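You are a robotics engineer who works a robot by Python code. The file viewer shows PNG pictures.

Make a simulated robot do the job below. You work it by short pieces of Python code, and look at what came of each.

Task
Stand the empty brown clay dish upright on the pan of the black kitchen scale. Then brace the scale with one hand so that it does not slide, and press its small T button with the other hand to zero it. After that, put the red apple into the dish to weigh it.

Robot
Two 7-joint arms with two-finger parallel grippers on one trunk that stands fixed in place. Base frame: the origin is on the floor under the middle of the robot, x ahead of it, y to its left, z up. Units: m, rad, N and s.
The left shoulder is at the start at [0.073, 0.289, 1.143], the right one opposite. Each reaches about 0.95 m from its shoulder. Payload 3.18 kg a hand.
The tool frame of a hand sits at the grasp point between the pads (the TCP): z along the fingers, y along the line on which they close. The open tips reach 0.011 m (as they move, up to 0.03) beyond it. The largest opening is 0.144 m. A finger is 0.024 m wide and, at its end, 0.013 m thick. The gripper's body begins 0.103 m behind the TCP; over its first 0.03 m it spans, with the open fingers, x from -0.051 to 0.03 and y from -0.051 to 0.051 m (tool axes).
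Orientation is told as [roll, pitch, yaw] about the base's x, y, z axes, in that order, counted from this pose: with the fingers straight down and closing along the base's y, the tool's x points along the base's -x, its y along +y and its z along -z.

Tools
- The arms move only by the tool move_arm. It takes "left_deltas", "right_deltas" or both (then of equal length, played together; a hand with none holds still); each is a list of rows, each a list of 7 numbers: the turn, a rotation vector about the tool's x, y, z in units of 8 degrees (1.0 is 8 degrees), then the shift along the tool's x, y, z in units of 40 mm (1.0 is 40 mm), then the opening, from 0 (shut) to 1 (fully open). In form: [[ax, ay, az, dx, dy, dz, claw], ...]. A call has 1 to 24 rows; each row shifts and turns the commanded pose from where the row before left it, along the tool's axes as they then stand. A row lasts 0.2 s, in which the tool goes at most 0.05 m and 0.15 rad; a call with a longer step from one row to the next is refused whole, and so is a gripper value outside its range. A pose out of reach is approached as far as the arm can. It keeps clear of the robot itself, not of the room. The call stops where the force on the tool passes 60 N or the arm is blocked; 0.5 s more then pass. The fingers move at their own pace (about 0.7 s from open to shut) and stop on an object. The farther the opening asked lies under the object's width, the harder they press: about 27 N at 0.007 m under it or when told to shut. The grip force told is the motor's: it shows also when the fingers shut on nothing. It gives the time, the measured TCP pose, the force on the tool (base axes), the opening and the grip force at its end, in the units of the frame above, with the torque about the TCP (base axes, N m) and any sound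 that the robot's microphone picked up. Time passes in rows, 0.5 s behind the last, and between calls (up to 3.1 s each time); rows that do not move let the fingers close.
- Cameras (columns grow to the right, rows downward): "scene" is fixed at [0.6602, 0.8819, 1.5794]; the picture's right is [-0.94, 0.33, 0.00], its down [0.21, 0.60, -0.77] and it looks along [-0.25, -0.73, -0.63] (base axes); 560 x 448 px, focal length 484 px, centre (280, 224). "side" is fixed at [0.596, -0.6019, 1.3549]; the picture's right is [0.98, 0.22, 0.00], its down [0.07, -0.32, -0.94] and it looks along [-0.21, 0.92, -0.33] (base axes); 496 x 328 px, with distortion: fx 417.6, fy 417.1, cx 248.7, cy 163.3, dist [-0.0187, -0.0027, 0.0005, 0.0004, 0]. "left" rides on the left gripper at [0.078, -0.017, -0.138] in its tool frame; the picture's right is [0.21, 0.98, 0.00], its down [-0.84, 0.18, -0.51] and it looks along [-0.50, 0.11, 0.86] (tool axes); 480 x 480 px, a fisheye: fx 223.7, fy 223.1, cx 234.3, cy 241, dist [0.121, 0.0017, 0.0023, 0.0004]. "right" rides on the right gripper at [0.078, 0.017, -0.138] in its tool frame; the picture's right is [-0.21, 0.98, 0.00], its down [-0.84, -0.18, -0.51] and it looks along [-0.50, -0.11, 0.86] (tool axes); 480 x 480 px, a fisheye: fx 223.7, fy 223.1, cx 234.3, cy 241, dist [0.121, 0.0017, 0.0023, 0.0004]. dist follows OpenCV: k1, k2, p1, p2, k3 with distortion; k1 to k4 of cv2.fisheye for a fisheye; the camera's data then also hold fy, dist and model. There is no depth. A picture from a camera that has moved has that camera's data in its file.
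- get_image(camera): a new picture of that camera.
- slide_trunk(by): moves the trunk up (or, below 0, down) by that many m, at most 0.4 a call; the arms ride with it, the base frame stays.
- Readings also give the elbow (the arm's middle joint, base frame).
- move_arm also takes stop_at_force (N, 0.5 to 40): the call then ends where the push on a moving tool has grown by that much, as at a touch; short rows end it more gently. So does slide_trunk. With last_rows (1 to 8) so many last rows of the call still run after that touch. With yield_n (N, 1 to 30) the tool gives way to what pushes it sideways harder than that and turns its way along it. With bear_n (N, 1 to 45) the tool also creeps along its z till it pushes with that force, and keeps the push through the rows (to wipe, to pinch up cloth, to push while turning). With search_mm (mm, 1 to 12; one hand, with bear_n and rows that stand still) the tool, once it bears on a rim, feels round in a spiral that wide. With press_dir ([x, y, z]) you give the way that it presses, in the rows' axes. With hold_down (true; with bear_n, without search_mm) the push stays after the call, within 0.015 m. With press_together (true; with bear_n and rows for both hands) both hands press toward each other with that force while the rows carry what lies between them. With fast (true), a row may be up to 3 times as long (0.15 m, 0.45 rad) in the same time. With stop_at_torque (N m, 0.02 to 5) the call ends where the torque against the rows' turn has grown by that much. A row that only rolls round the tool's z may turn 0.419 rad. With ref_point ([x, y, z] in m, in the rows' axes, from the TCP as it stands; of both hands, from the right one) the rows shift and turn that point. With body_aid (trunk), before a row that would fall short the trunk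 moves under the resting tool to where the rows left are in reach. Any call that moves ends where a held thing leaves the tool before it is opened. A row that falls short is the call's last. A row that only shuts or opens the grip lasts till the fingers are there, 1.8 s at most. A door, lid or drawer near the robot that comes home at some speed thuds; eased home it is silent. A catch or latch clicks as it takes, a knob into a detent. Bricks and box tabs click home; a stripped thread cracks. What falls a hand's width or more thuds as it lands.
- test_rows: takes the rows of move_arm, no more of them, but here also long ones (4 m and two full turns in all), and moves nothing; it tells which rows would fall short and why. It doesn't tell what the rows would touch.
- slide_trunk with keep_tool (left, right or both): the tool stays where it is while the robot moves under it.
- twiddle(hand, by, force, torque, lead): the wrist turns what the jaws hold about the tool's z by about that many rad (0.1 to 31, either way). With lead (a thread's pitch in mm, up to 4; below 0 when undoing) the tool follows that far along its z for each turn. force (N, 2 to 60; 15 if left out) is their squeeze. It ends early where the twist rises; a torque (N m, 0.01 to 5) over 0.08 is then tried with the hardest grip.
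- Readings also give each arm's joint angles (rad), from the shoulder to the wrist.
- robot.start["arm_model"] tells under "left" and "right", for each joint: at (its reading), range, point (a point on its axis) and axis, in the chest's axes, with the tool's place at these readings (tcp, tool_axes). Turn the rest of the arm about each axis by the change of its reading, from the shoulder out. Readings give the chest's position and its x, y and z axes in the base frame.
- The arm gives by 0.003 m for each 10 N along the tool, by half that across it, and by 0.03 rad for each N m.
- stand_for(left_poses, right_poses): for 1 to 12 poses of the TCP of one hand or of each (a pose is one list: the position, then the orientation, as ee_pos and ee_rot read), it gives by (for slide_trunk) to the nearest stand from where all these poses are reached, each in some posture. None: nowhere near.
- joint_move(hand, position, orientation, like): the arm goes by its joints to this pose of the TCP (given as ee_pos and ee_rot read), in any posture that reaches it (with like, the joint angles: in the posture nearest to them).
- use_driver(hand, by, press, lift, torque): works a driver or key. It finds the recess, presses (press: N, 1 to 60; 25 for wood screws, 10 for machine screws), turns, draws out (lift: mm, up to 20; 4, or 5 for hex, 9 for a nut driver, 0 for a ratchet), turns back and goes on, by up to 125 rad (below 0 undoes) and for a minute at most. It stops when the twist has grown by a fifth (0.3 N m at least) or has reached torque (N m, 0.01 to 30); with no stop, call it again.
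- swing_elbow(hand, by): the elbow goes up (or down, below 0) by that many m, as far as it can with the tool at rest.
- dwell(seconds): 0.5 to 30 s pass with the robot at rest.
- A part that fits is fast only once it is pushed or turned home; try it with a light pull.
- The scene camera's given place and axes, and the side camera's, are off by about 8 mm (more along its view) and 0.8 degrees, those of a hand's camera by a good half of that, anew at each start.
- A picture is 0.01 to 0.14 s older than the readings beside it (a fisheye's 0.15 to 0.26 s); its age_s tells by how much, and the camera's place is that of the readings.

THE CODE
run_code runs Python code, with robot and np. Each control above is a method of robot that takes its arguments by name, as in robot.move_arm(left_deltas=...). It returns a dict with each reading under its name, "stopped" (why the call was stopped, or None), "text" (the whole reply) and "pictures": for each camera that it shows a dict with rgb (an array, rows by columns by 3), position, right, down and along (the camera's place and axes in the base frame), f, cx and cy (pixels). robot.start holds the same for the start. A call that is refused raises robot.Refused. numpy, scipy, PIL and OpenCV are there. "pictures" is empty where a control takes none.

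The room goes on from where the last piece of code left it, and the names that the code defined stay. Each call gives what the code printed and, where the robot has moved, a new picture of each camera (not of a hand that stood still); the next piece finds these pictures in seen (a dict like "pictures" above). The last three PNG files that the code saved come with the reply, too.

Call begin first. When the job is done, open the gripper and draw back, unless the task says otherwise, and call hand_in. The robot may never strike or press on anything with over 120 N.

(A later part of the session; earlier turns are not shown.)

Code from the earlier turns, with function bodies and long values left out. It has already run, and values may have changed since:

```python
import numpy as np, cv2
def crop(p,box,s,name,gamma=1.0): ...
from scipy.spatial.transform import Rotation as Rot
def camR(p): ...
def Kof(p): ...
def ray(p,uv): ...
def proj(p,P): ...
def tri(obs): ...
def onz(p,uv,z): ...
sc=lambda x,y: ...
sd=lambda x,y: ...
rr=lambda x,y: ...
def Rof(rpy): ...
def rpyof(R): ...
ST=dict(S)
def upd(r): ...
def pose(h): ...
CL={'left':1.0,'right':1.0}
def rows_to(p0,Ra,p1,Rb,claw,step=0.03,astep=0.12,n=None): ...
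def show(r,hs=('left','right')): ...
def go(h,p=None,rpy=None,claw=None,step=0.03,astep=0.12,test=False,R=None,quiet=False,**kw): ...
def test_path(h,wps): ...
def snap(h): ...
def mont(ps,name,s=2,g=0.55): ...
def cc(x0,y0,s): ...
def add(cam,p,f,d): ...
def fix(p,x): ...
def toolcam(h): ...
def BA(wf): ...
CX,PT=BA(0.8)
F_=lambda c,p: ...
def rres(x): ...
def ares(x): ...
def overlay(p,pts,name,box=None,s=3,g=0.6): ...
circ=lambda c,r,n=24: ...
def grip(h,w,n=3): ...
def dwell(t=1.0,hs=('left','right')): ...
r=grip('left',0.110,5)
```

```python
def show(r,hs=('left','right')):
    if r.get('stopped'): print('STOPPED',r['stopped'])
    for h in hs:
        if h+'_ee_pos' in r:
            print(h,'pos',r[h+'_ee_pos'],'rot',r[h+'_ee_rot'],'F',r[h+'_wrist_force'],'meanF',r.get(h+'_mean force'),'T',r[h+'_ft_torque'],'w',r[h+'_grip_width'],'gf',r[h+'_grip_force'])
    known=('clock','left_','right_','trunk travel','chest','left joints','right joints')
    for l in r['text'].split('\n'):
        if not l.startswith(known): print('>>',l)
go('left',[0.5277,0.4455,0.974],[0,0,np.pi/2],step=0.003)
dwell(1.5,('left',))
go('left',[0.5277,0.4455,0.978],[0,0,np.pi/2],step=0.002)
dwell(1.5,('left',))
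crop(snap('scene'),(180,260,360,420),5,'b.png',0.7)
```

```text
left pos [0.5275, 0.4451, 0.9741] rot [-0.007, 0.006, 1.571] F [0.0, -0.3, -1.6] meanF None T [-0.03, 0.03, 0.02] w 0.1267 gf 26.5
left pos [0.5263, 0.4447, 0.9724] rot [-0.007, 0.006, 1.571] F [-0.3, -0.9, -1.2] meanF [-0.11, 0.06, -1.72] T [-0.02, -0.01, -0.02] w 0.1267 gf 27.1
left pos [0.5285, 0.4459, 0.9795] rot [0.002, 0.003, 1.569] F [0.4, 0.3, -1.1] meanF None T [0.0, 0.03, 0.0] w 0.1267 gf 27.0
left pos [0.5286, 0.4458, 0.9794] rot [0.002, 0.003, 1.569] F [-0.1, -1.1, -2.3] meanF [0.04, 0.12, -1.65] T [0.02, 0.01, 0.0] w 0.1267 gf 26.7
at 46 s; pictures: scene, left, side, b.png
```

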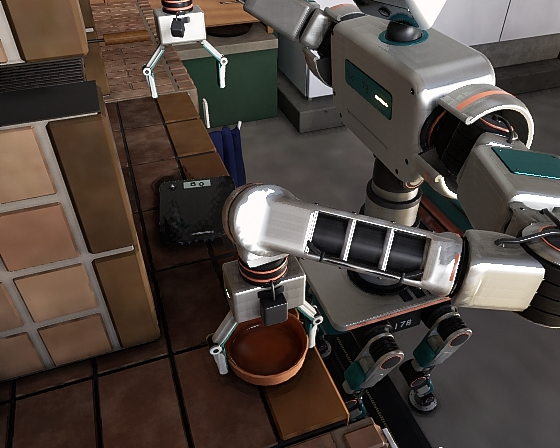

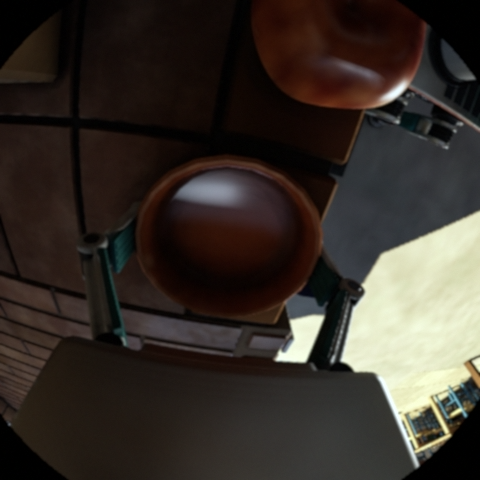

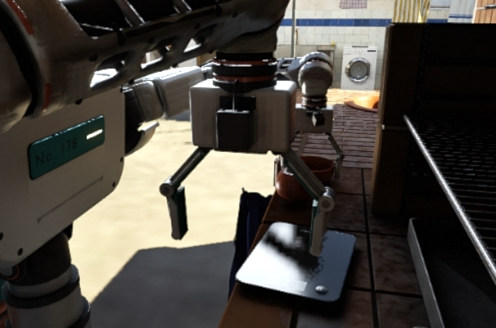

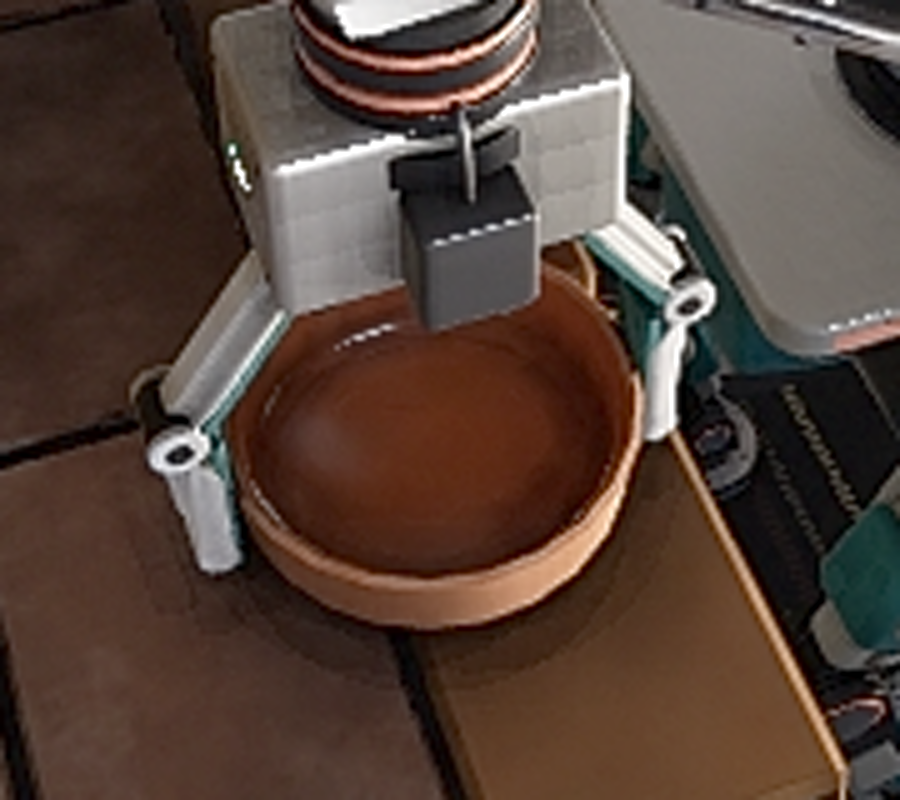

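```python
go('right',[0.50,-0.23,1.13],[0,0,-np.pi/2])
go('left',[0.528,0.445,1.10],[0,0,np.pi/2],step=0.02)
assert ST['left_grip_force']>20
go('left',[0.53,0.15,1.10],[0,0,np.pi/2],step=0.025)
assert ST['left_grip_force']>20
go('left',[0.549,0.064,1.02],[0,0,np.pi/2],step=0.015)
V6l=snap('left')
U=np.array([0.988,-0.156,0]);Vv=np.array([0.156,0.988,0])
def SP(u,v,z=0.959): return u*U+v*Vv+np.array([0,0,z])
outl=[SP(u,v) for u in(0.4476,0.6171) for v in np.linspace(0.0114,0.2317,10)]+[SP(u,v) for v in(0.0114,0.2317) for u in np.linspace(0.4476,0.6171,8)]
overlay(F_('left',V6l),outl+[PT[k] for k in('T','TL','TR','BL','BR')],'a.png',(60,0,420,360),3,0.5)
crop(snap('side'),(210,140,410,320),5,'c.png',0.6)
```

```text
right pos [0.5002, -0.2287, 1.1301] rot [-0.004, -0.002, -1.575] F [0.0, 0.2, -0.8] meanF None T [-0.02, 0.02, 0.02] w 0.144 gf 0.0
left pos [0.5292, 0.4428, 1.1011] rot [0.007, -0.006, 1.569] F [0.4, -0.7, -2.1] meanF None T [0.05, 0.02, 0.01] w 0.1267 gf 26.4
left pos [0.5309, 0.15, 1.1005] rot [-0.005, 0.0, 1.578] F [-0.2, -0.2, -2.5] meanF None T [-0.02, -0.01, -0.02] w 0.1267 gf 27.5
left pos [0.5484, 0.064, 1.0172] rot [0.003, 0.002, 1.569] F [0.7, 0.5, -1.9] meanF None T [0.01, 0.01, 0.01] w 0.1267 gf 26.8
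at 54 s; pictures: scene, right, left, side, a.png, c.png
```

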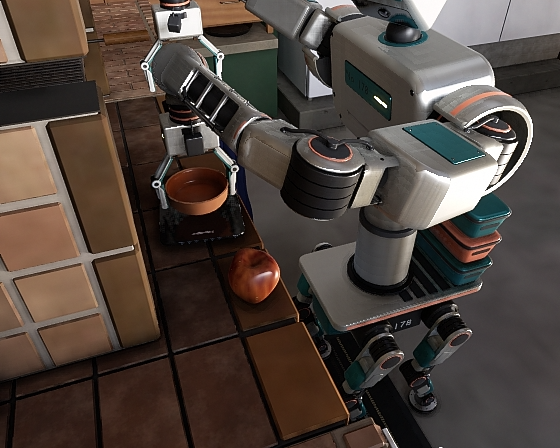

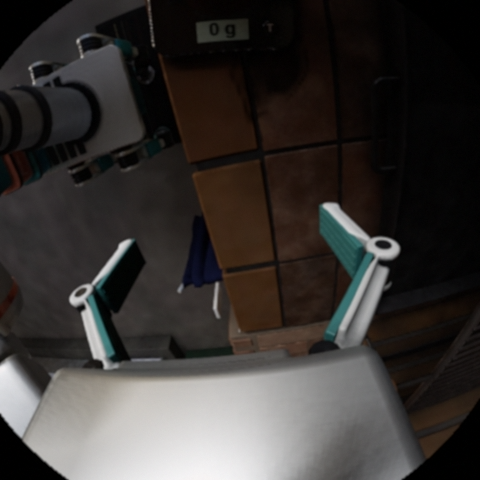

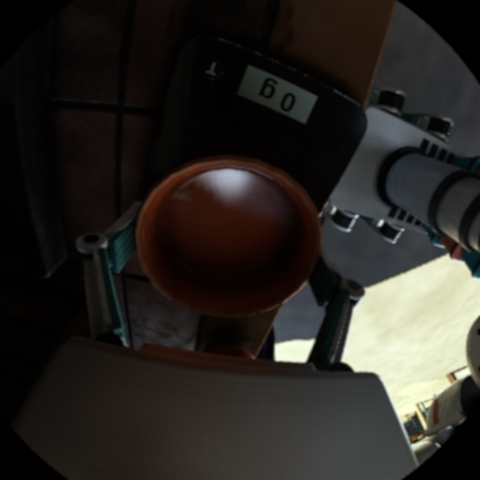

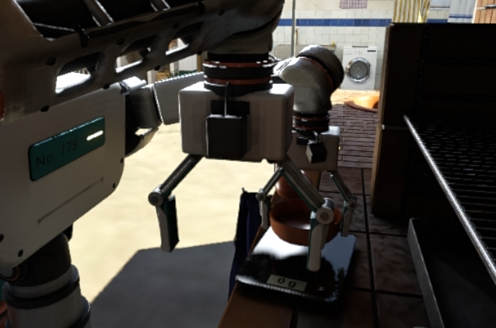

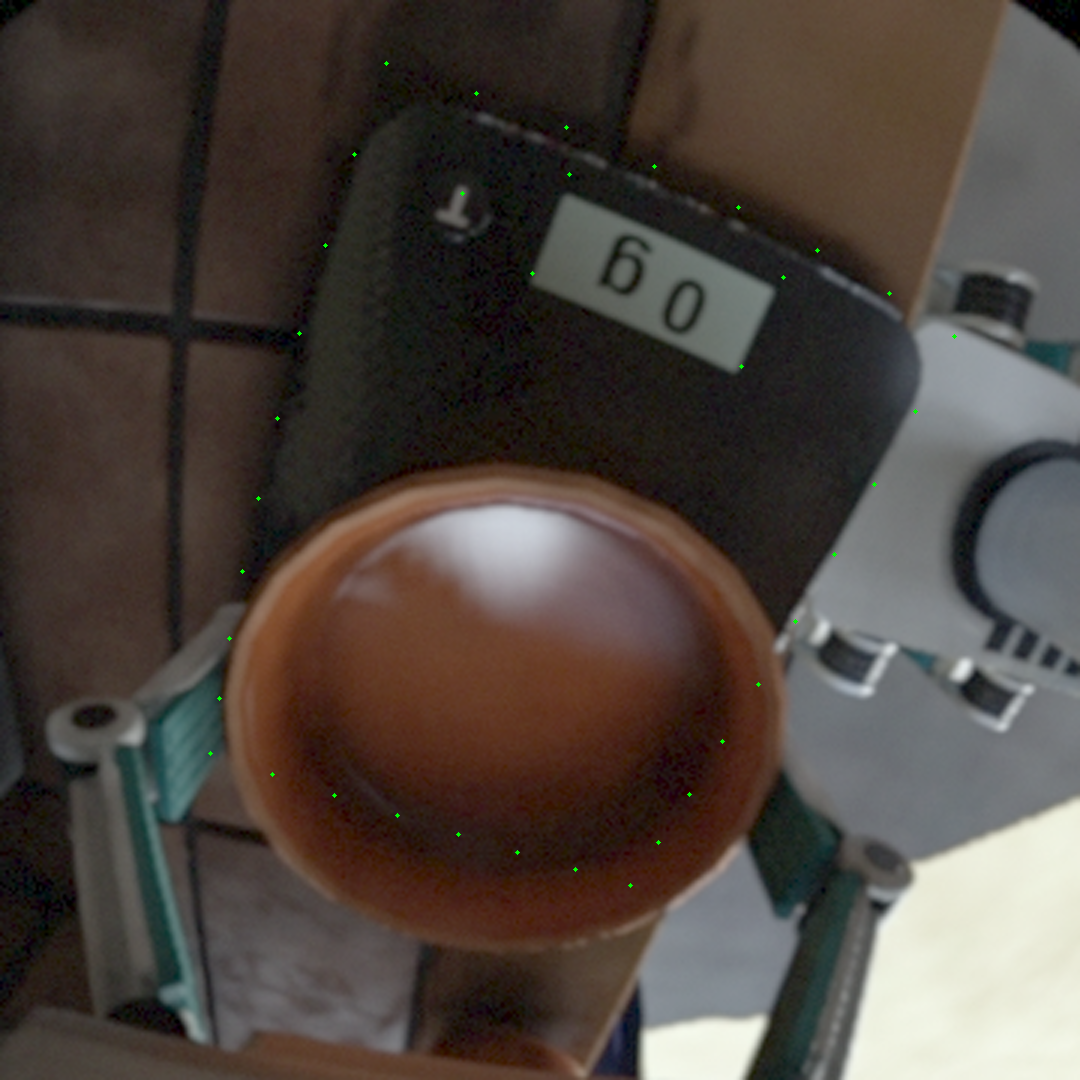

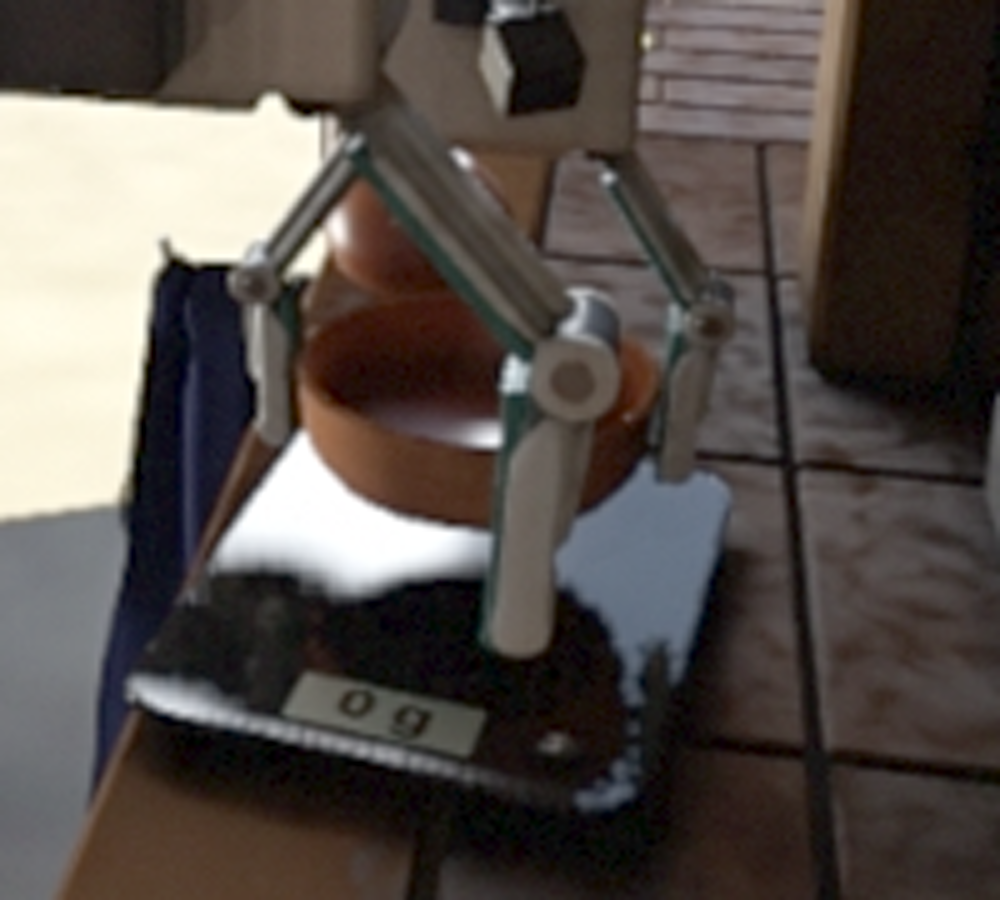

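```python
go('left',[0.548,0.064,0.998],[0,0,np.pi/2],step=0.005)
r=go('left',[0.548,0.064,0.972],[0,0,np.pi/2],step=0.0015,stop_at_force=1.8)
dwell(1.0,('left',))
V7l=snap('left')
crop(V7l,(100,0,400,340),3,'a.png',0.5)
```

```text
left pos [0.5476, 0.0635, 1.0] rot [0.0, 0.0, 1.57] F [0.1, 0.0, -1.5] meanF None T [0.02, -0.01, -0.02] w 0.1267 gf 26.6
STOPPED stopped in row 13 (left hand): the force on the tool changed by as much as was asked; the commanded pose now lies on the row's line, as far along as the tool got
left pos [0.5476, 0.0632, 0.9827] rot [0.001, -0.006, 1.57] F [-0.3, 0.0, -1.5] meanF None T [0.02, 0.01, -0.05] w 0.1267 gf 26.8
>> stopped in row 13 (left hand): the force on the tool changed by as much as was asked; the commanded pose now lies on the row's line, as far along as the tool got
left pos [0.5477, 0.0631, 0.9829] rot [0.0, -0.006, 1.57] F [-0.5, -0.4, -1.4] meanF [0.13, -0.08, -1.61] T [0.03, 0.0, 0.0] w 0.1267 gf 26.8
at 60 s; pictures: scene, left, side, a.png
```

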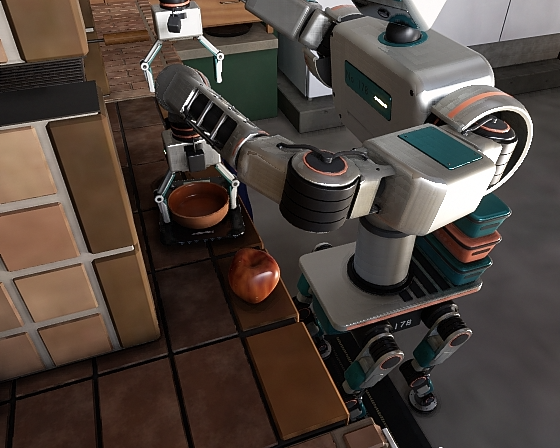

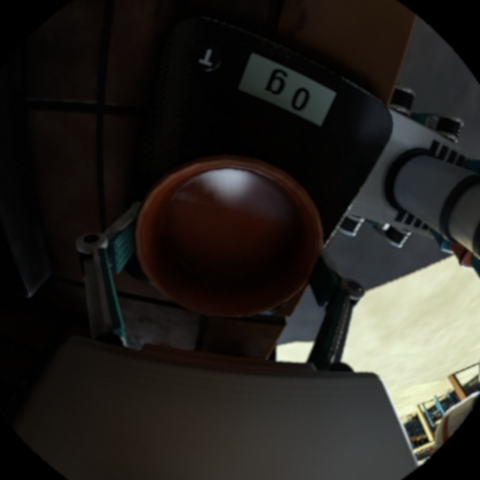

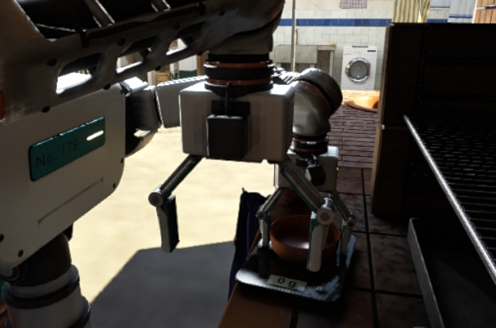

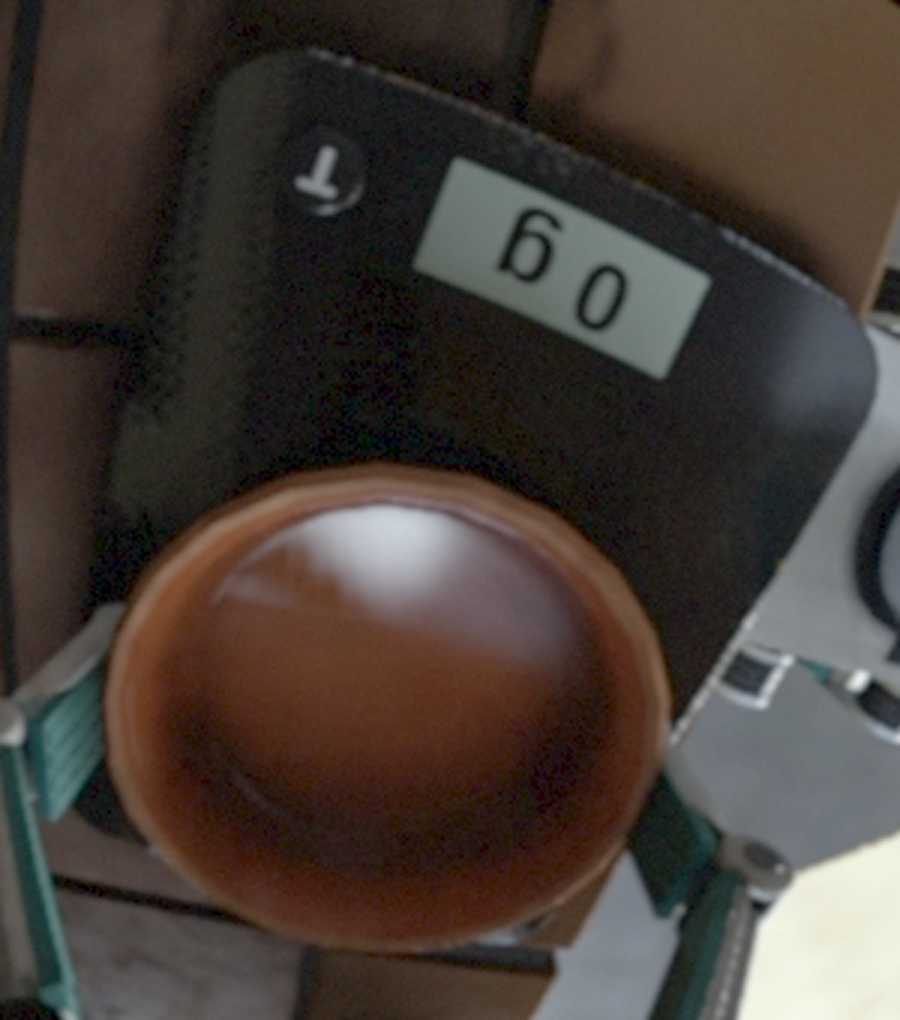

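```python
def nudge(h,d,n=1,still=2,**kw):
    p,R=pose(h); t=R.T@np.array(d,float)/n/0.04
    rows=[[0,0,0]+[float(x) for x in t]+[CL[h]]]*n+[[0,0,0,0,0,0,CL[h]]]*still
    r=upd(robot.move_arm(**{h+'_deltas':rows},**kw)); show(r,(h,)); return r
for i in range(6):
    nudge('left',[0,0,-0.0008])
    r=dwell(0.8,('left',))
    if r['left_mean force'][2]>-0.7: break
crop(snap('left'),(100,0,400,340),3,'a.png',0.5)
```

```text
left pos [0.5478, 0.0631, 0.9825] rot [0.0, -0.006, 1.57] F [0.2, 0.0, -2.0] meanF [0.08, 0.1, -1.21] T [-0.01, 0.01, -0.01] w 0.1267 gf 26.7
left pos [0.5478, 0.0631, 0.9825] rot [0.0, -0.006, 1.57] F [0.0, 0.4, -1.6] meanF [-0.09, -0.06, -1.05] T [0.02, 0.03, 0.02] w 0.1267 gf 26.5
left pos [0.5468, 0.064, 0.9813] rot [0.0, -0.004, 1.57] F [-1.1, 0.6, 1.5] meanF [0.26, -0.26, 0.07] T [0.03, -0.03, -0.01] w 0.1267 gf 27.4
left pos [0.5468, 0.064, 0.9813] rot [0.0, -0.004, 1.57] F [0.0, 0.1, 2.6] meanF [-0.39, 0.92, 2.54] T [-0.04, 0.02, 0.01] w 0.1267 gf 27.2
at 63 s; pictures: scene, side, a.png
```

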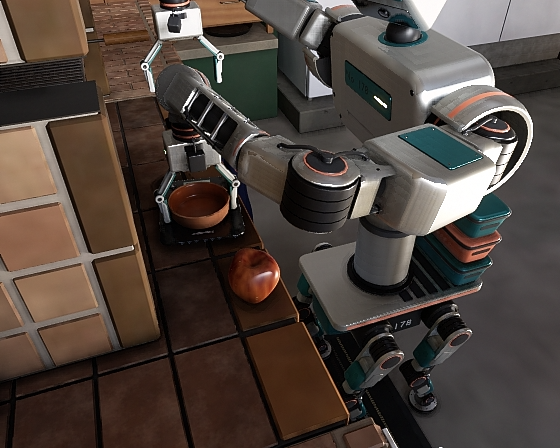

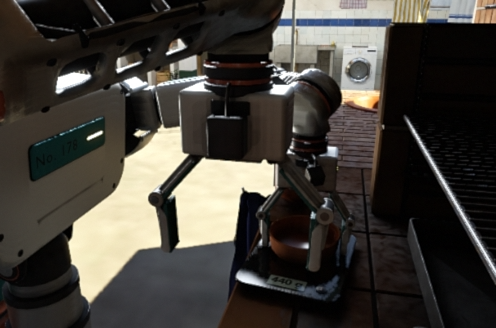

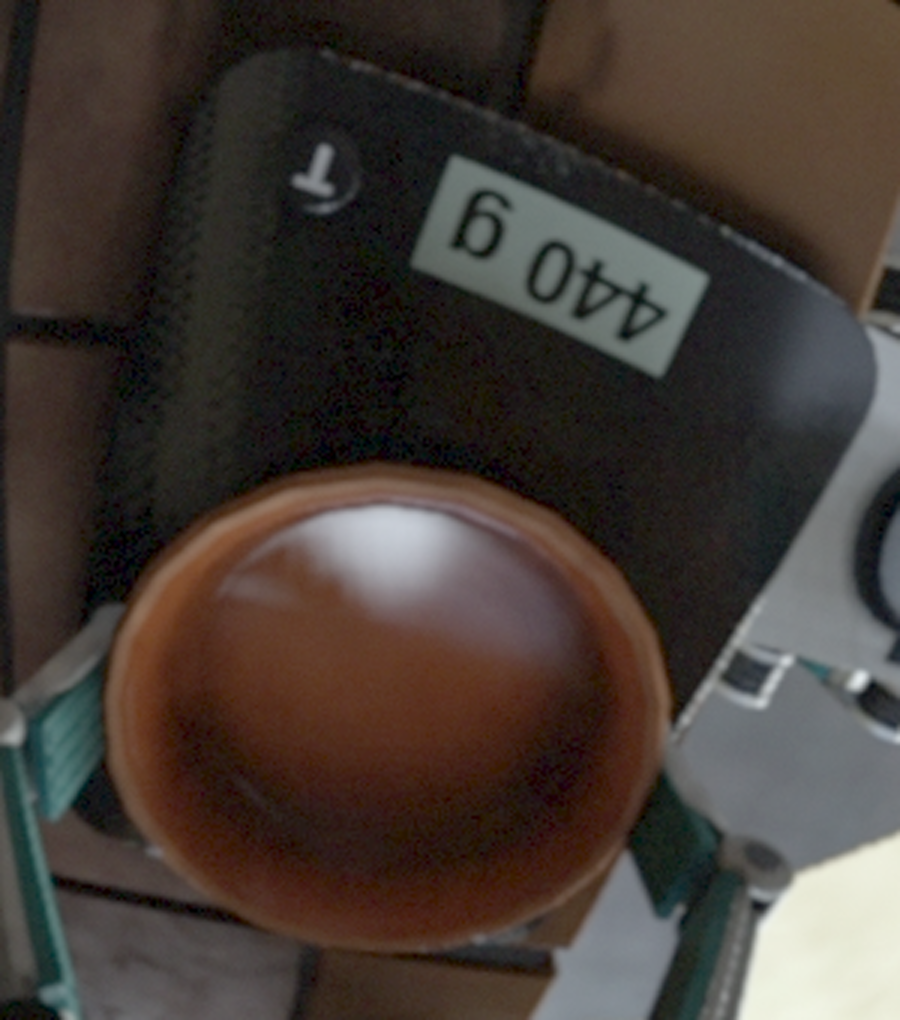

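```python
grip('left',0.144,4)
V8l=snap('left')
go('left',[0.547,0.064,1.02],[0,0,np.pi/2],step=0.008)
go('left',[0.547,0.064,1.07],[0,0,np.pi/2],step=0.02)
V9l=snap('left')
crop(V9l,(100,0,400,340),3,'a.png',0.5)
crop(V8l,(100,0,400,340),3,'b.png',0.5)
```

```text
left pos [0.5468, 0.064, 0.9814] rot [0.0, -0.004, 1.57] F [0.0, -0.4, -0.3] meanF [-0.05, -0.18, 0.12] T [0.01, 0.01, -0.01] w 0.1439 gf 0.0
left pos [0.5468, 0.0637, 1.02] rot [0.001, 0.005, 1.569] F [0.5, -0.3, -0.6] meanF None T [0.02, 0.01, -0.02] w 0.1439 gf 0.1
left pos [0.5464, 0.0638, 1.0704] rot [-0.003, -0.003, 1.573] F [-0.1, 0.0, 0.7] meanF None T [0.01, -0.04, 0.02] w 0.1439 gf 0.1
at 67 s; pictures: scene, left, side, a.png, b.png
```

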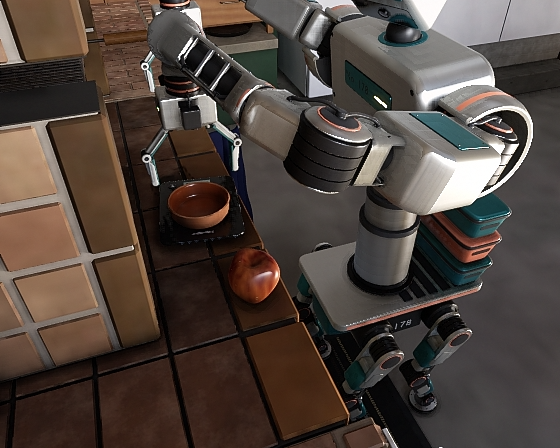

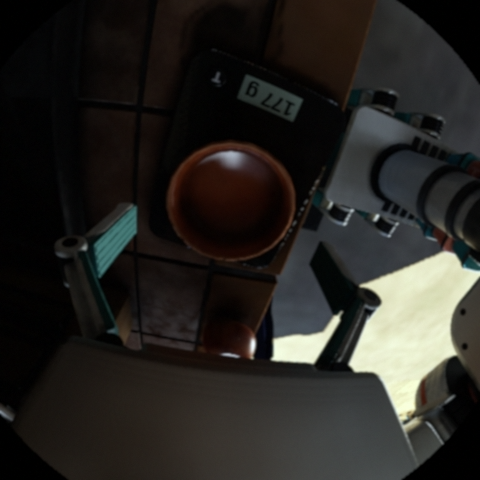

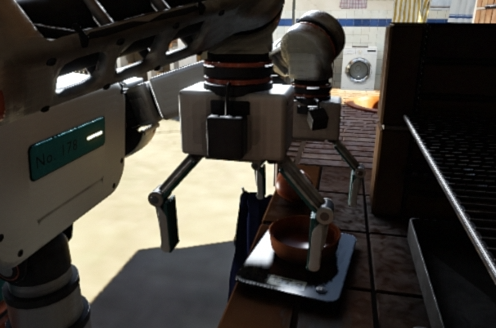

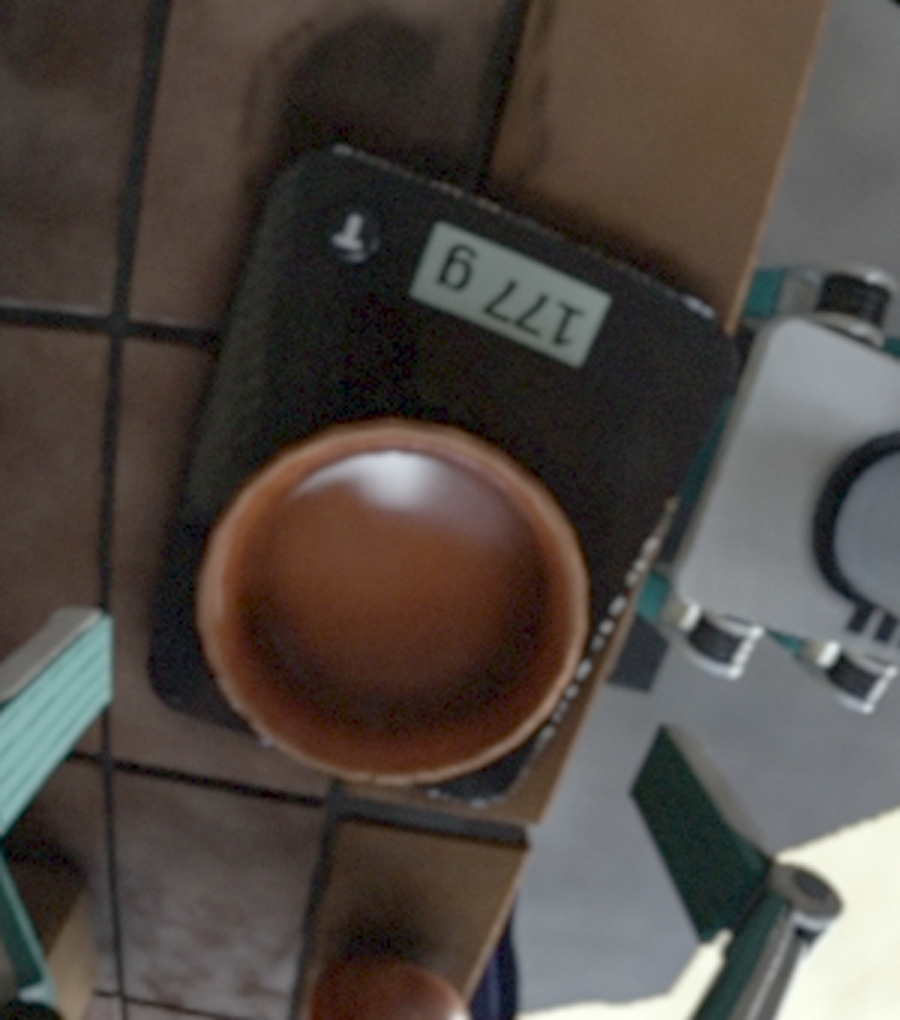

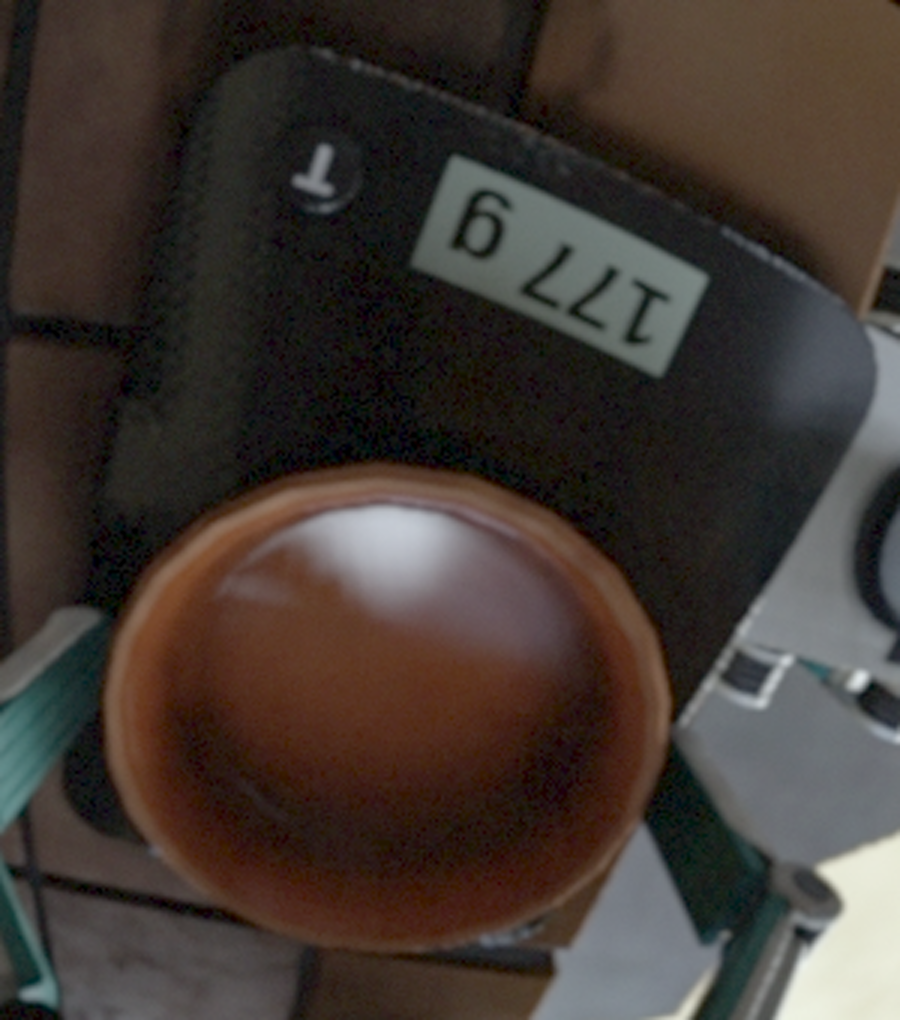

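```python
f3=cc(100,0,3)
add('left',V8l,f3,dict(T=(319,173),BR=(453,155),TR=(411,265),TL=(661,379),BL=(710,276)))
add('left',V9l,f3,dict(T=(352,235),BR=(436,222),TR=(411,298),TL=(583,368),BL=(612,297),B=(118,322),C=(333,797),D=(108,760)))
add('left',V6l,cc(60,0,3),dict(T=(459,207),BR=(566,193),TR=(531,287),TL=(736,374),BL=(776,291),B=(180,327)))
CX,PT=BA(0.8)
zt=np.mean([PT[k][2] for k in('TL','TR','BL','BR')]);print(zt)
for p,pts in ((V8l,[(320,50),(600,165),(840,300),(876,380),(790,560),(690,715),(210,105),(150,290)]),(V9l,[(345,148),(520,218),(700,300),(738,365),(650,550),(545,745),(470,800),(270,195),(190,450),(150,660),(230,725)])):
    for uv in pts:
        P=onz(F_('left',p),f3(*uv),zt);print(uv,P,round(P@U,4),round(P@Vv,4))
print('T',PT['T']@U,PT['T']@Vv)
def tiltR(yaw,tx=0,ty=0):
    # wrist leans toward (tx,ty) by that angle (rad)
    return Rot.from_rotvec([-ty,tx,0]).as_matrix()@Rof([0,0,yaw])
RB=tiltR(np.pi/2,-0.35,0.1);print(RB[:,2],rpyof(RB))
print(test_path('left',[([0.46,-0.03,1.07],rpyof(RB)),([0.468,-0.032,0.985],rpyof(RB))]))
```

```text
rms 1.2052661597240901
scene [-0.0008 -0.009   0.0034  0.0024  0.0047  0.0002]
side [-0.0016 -0.0002 -0.0259  0.0014 -0.0046 -0.0067]
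left [ 0.0031 -0.005  -0.0048 -0.0072  0.004  -0.0089]
right [ 0.0031 -0.002  -0.0009 -0.0008  0.0102 -0.0061]
A [ 0.5514 -0.2149  0.9322]
B [ 0.6708 -0.0119  0.9364]
BL [ 0.4984 -0.0559  0.9589]
BR [ 0.5605 -0.0648  0.9588]
C [0.5513 0.1848 0.9421]
D [0.6662 0.186  0.9435]
E [0.6684 0.3874 0.9497]
F [0.5545 0.3759 0.9329]
G [0.4449 0.5722 0.9348]
H [0.5509 0.5736 0.9445]
I [0.4455 0.3731 0.9312]
J [0.4434 0.3884 0.9307]
K [0.6659 0.5762 0.9451]
T [ 0.5865 -0.0547  0.9601]
TL [ 0.5024 -0.0299  0.9591]
TR [ 0.5638 -0.0389  0.9586]
logo [0.5565 0.1271 0.9605]
[array([ 2. , -3.3]), array([3.4, 1.9]), array([ 0.9, -3.4]), array([ 2.4, -1. ]), array([3.2, 1.4]), array([2.3, 3.6]), array([0.3, 0.4]), array([-0.3,  1.5])]
0.9588451784056489
(320, 50) [ 0.5917 -0.0797  0.9588] 0.597 0.0135
(600, 165) [ 0.5291 -0.0703  0.9588] 0.5337 0.0131
(840, 300) [ 0.4646 -0.0619  0.9588] 0.4687 0.0113
(876, 380) [ 0.447  -0.0481  0.9588] 0.4492 0.0222
(790, 560) [0.4501 0.0024 0.9588] 0.4443 0.0726
(690, 715) [0.4583 0.0537 0.9588] 0.4445 0.1245
(210, 105) [ 0.6124 -0.0649  0.9588] 0.6152 0.0314
(150, 290) [ 0.6199 -0.0238  0.9588] 0.6161 0.0731
(345, 148) [ 0.5951 -0.0818  0.9588] 0.6007 0.0121
(520, 218) [ 0.5347 -0.0728  0.9588] 0.5396 0.0115
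(700, 300) [ 0.4668 -0.0654  0.9588] 0.4714 0.0082
(738, 365) [ 0.4452 -0.0488  0.9588] 0.4475 0.0212
(650, 550) [0.4531 0.0264 0.9588] 0.4435 0.0968
(545, 745) [0.4653 0.1219 0.9588] 0.4407 0.1931
(470, 800) [0.4899 0.159  0.9588] 0.4592 0.2336
(270, 195) [ 0.6163 -0.0626  0.9588] 0.6186 0.0343
(190, 450) [0.6314 0.0279 0.9588] 0.6195 0.1261
(150, 660) [0.6415 0.1181 0.9588] 0.6154 0.2168
(230, 725) [0.6042 0.1428 0.9588] 0.5746 0.2353
T 0.5880021043470964 0.03748334807598373
[ 0.3423 -0.0978 -0.9345] [-0.3511  0.098   1.5534]
every row is in reach
at 67 s; pictures: scene, side
```

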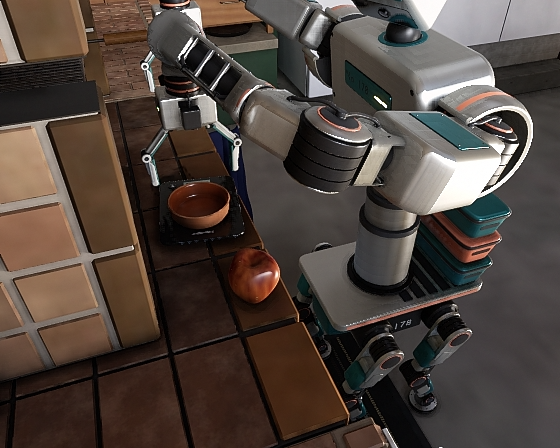

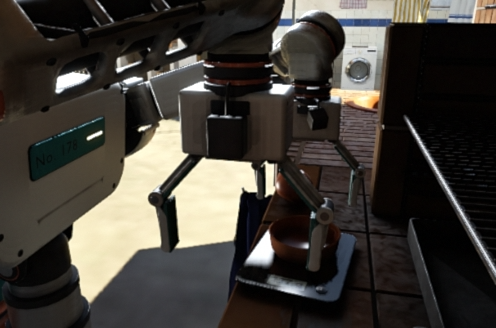

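```python
grip('right',0.0,4)
go('right',[0.585,-0.20,1.10],[0,0,-np.pi/2])
grip('left',0.0,4)
tipB=np.array([0.486,-0.036,0.9625])
tcpB=tipB-0.03*RB[:,2]
go('left',tcpB+[0,0,0.08],R=RB,step=0.02)
go('left',tcpB+[0,0,0.02],R=RB,step=0.015)
V10l=snap('left')
crop(V10l,(100,60,400,360),3,'a.png',0.5)
crop(snap('side'),(190,140,410,320),5,'c.png',0.6)
```

```text
right pos [0.5011, -0.2302, 1.1307] rot [-0.004, -0.004, -1.575] F [0.5, -0.6, -0.5] meanF [0.04, 0.0, 0.0] T [-0.02, -0.01, 0.01] w 0.0002 gf 20.2
right pos [0.5855, -0.2014, 1.0988] rot [0.0, 0.001, -1.574] F [0.2, 0.0, 1.0] meanF None T [-0.03, -0.03, 0.0] w 0.0002 gf 20.9
left pos [0.5466, 0.0639, 1.0704] rot [-0.003, -0.003, 1.573] F [0.0, 0.5, -0.4] meanF [0.11, 0.17, 0.05] T [-0.02, 0.05, 0.04] w 0.0001 gf 20.6
left pos [0.477, -0.0331, 1.073] rot [-0.353, 0.097, 1.556] F [-0.9, 0.1, -0.7] meanF None T [-0.01, 0.0, 0.0] w 0.0001 gf 20.5
left pos [0.4763, -0.0343, 1.0079] rot [-0.354, 0.099, 1.551] F [0.6, 1.0, -0.1] meanF None T [0.01, 0.01, -0.01] w 0.0001 gf 20.4
at 76 s; pictures: scene, right, left, side, a.png, c.png
```

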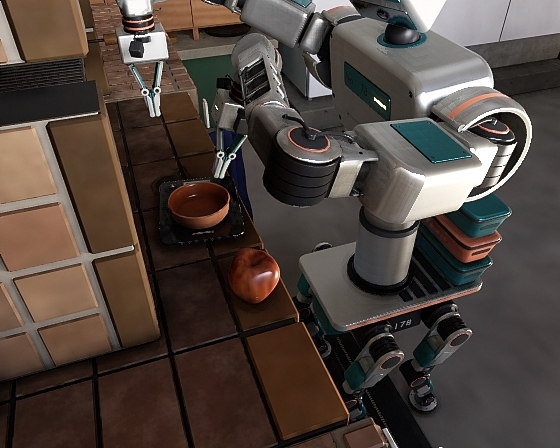

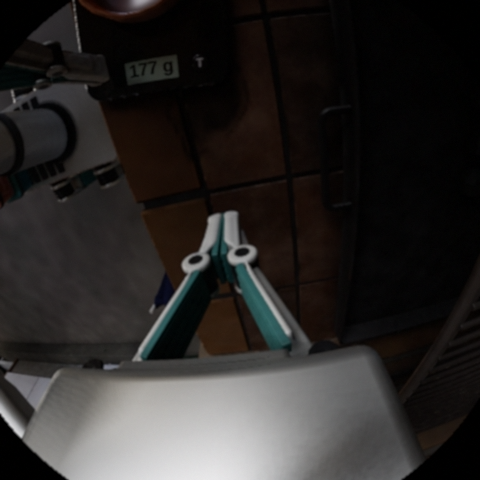

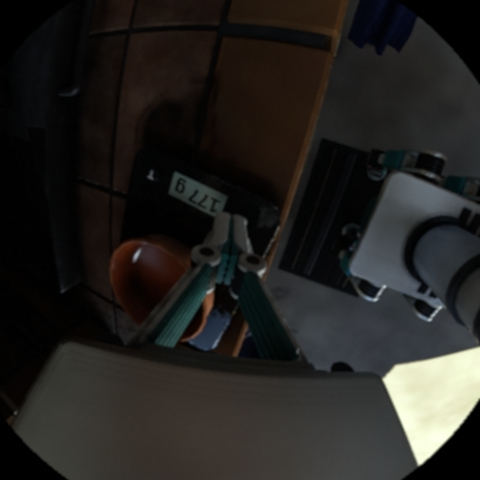

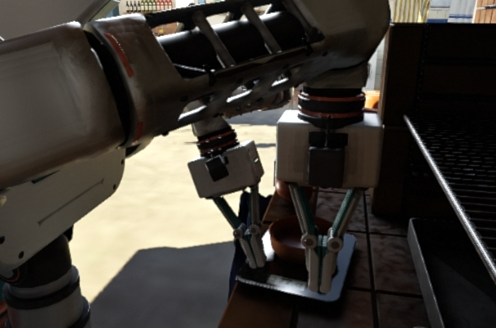

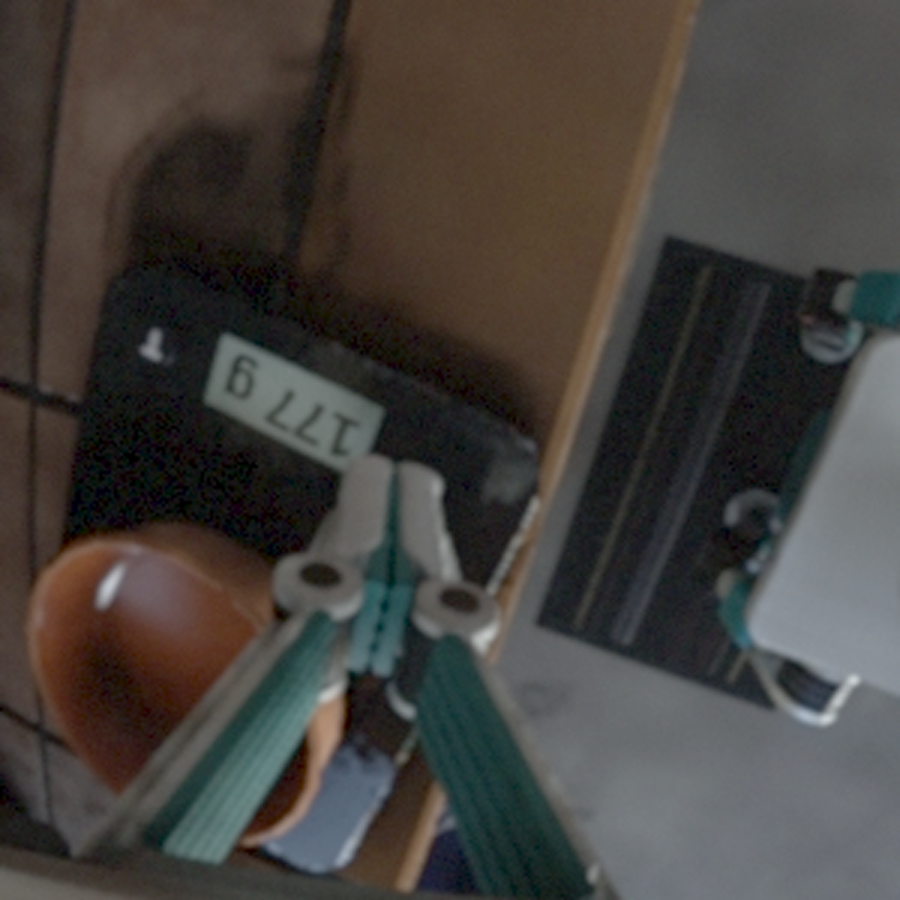

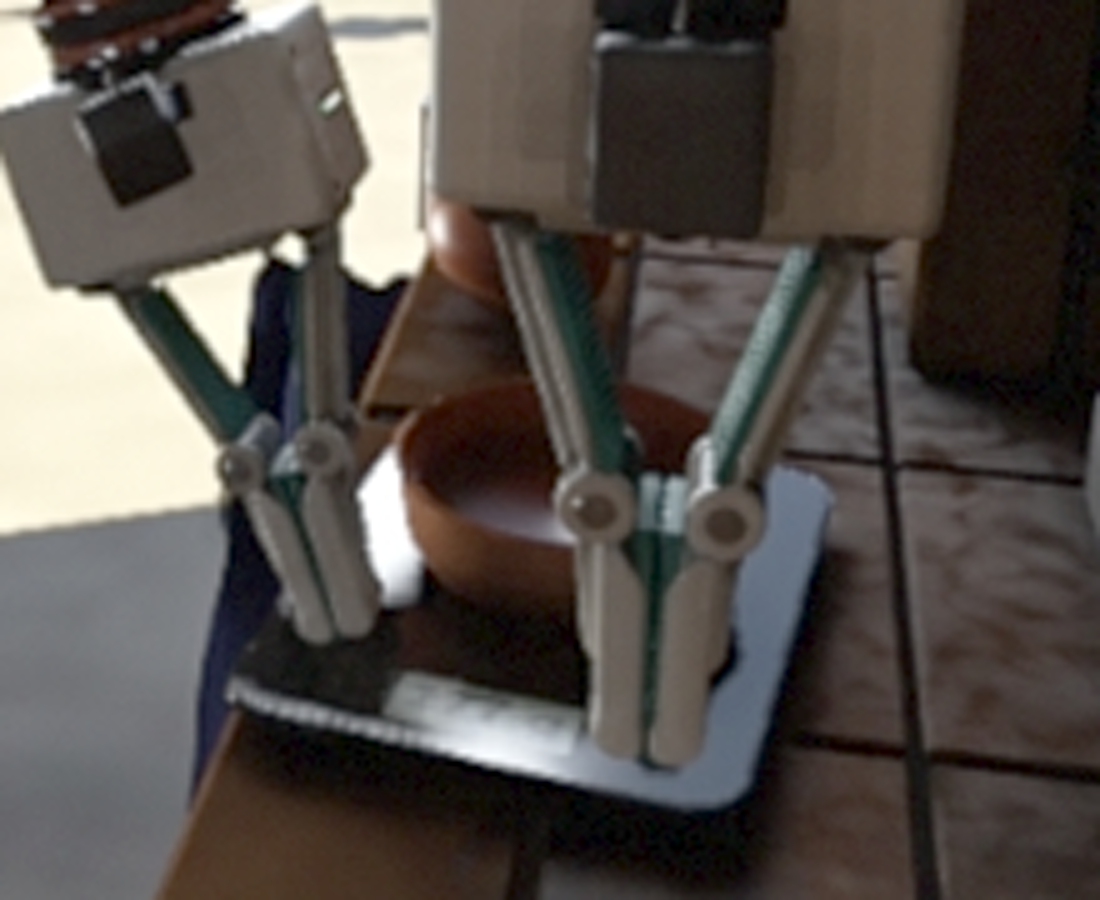

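```python
r=go('left',tcpB+[0,-0.002,-0.012],R=RB,step=0.002,stop_at_force=2.0)
p,R=pose('left'); pd=[float(x) for x in R.T@np.array([0,0,-1.])]
r=upd(robot.move_arm(left_deltas=[[0,0,0,0,0,0,0]]*8,bear_n=4,press_dir=pd,hold_down=True)); show(r,('left',))
dwell(1.5,('left',))
V11l=snap('left')
crop(V11l,(100,100,330,300),4,'a.png',0.5)
crop(snap('right'),(40,0,280,140),4,'b.png',0.5)
```

```text
STOPPED stopped in row 11 (left hand): the force on the tool changed by as much as was asked; the commanded pose now lies on the row's line, as far along as the tool got
left pos [0.4753, -0.0343, 0.9922] rot [-0.352, 0.099, 1.549] F [0.1, 0.4, 0.6] meanF None T [0.0, 0.0, 0.01] w 0.0001 gf 20.9
>> stopped in row 11 (left hand): the force on the tool changed by as much as was asked; the commanded pose now lies on the row's line, as far along as the tool got
left pos [0.4752, -0.0343, 0.9922] rot [-0.354, 0.099, 1.549] F [0.2, 1.0, 4.3] meanF [0.07, 0.33, 3.94] T [0.08, -0.04, -0.04] w 0.0001 gf 21.0
left pos [0.4752, -0.0343, 0.9922] rot [-0.354, 0.099, 1.549] F [0.5, 0.9, 4.5] meanF [0.09, 0.2, 4.43] T [0.02, -0.02, 0.03] w 0.0001 gf 20.2
at 82 s; pictures: scene, left, side, a.png, b.png
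```

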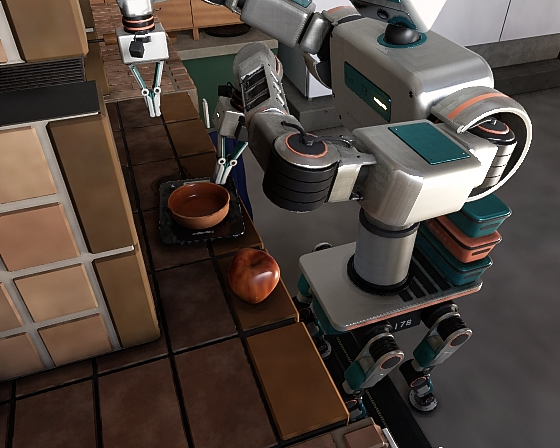

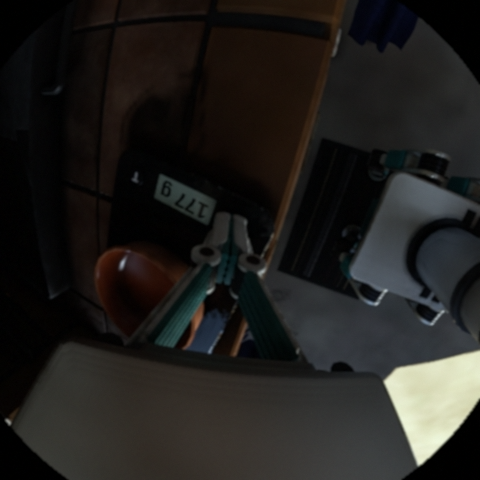

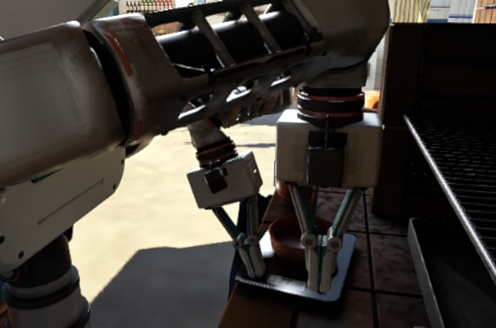

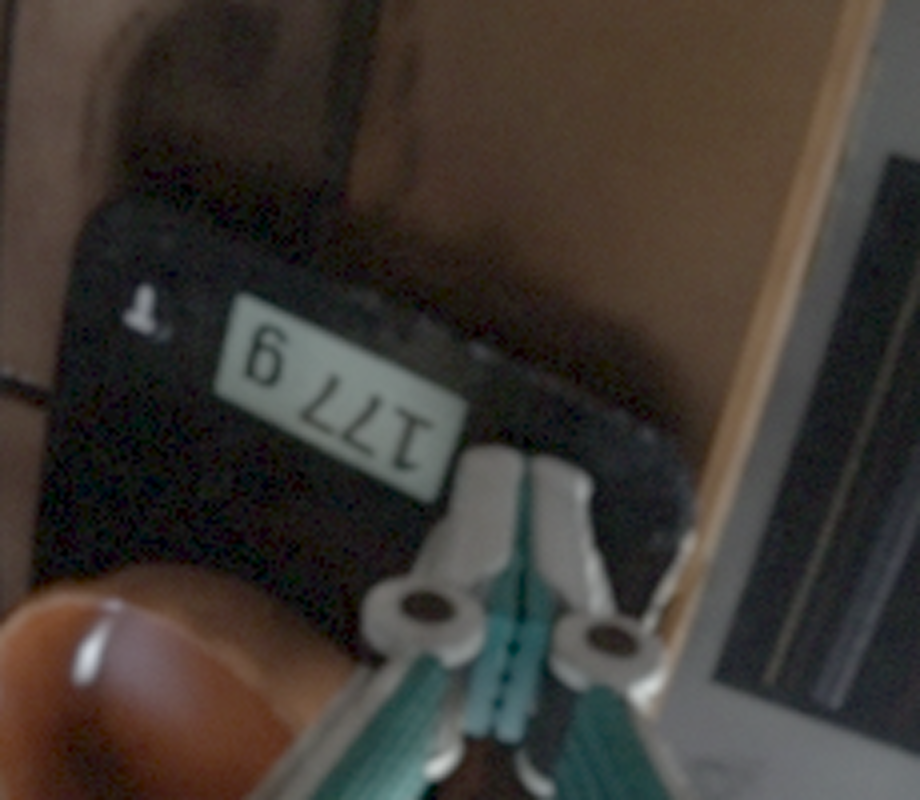

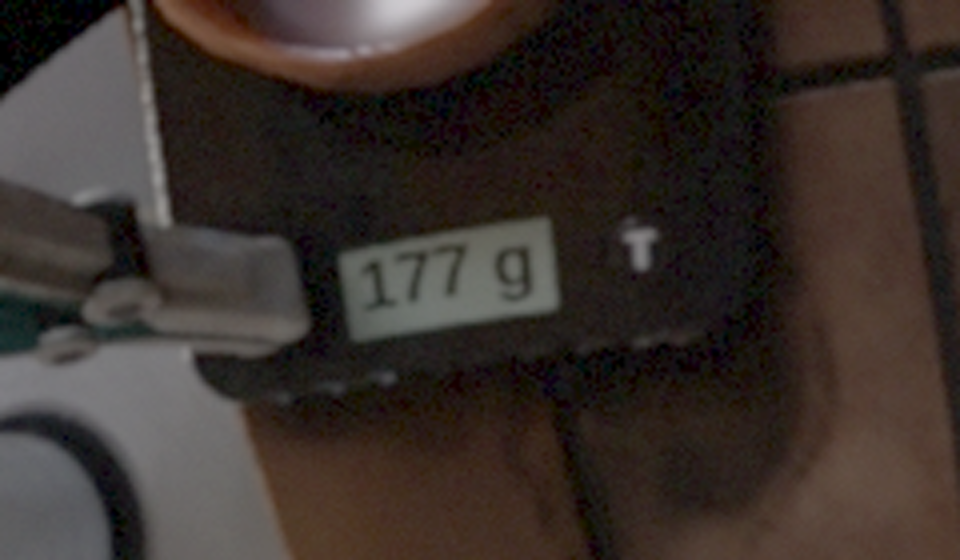

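```python
r=upd(robot.move_arm(left_deltas=[[0,0,0,0,0,0,0]]*8,bear_n=6,press_dir=pd,hold_down=True)); show(r,('left',))
r=go('right',[0.587,-0.056,1.06],[0,0,-np.pi/2],step=0.015); show(r,('left',))
Va=snap('right')
r=go('right',[0.587,-0.055,1.008],[0,0,-np.pi/2],step=0.008); 
dwell(1.0)
Vb=snap('right');Vc=snap('left')
p,R=pose('right')
tips=[p+R@np.array([x,y,0.03]) for x in(-.012,.012) for y in(-.013,0,.013)]
overlay(F_('right',Va),[PT[k] for k in('T','TL','TR','BL','BR')],'a.png',(120,120,320,300),4,0.5)
overlay(F_('right',Vb),[PT[k] for k in('T','TL','TR','BL','BR')]+tips,'b.png',(120,120,320,300),4,0.5)
overlay(F_('left',Vc),[PT[k] for k in('T','TL','TR','BL','BR')]+tips,'c.png',(60,110,260,280),5,0.5)
```

```text
left pos [0.4752, -0.0342, 0.9921] rot [-0.354, 0.097, 1.549] F [-0.5, 0.2, 5.2] meanF [0.05, 0.68, 5.48] T [0.11, -0.02, 0.02] w 0.0001 gf 20.6
right pos [0.5883, -0.0549, 1.0594] rot [0.001, -0.002, -1.571] F [-0.1, -0.5, -0.6] meanF None T [0.0, 0.04, -0.01] w 0.0002 gf 20.6
left pos [0.4752, -0.0343, 0.9921] rot [-0.354, 0.097, 1.55] F [-1.2, -0.2, 6.8] meanF None T [0.08, -0.02, 0.02] w 0.0001 gf 20.2
right pos [0.5853, -0.0568, 1.0088] rot [0.003, -0.002, -1.571] F [-0.6, 0.2, 0.2] meanF None T [0.02, -0.03, 0.01] w 0.0002 gf 20.7
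left pos [0.4752, -0.0343, 0.9921] rot [-0.354, 0.097, 1.549] F [-0.4, 0.4, 6.8] meanF [0.04, 0.82, 6.47] T [0.09, -0.02, 0.01] w 0.0001 gf 20.9
right pos [0.5852, -0.0569, 1.0087] rot [0.001, -0.002, -1.571] F [0.0, 0.5, 0.9] meanF [-0.04, -0.1, -0.02] T [-0.02, -0.05, 0.03] w 0.0002 gf 20.6
at 89 s; pictures: scene, right, side, a.png, b.png, c.png
```

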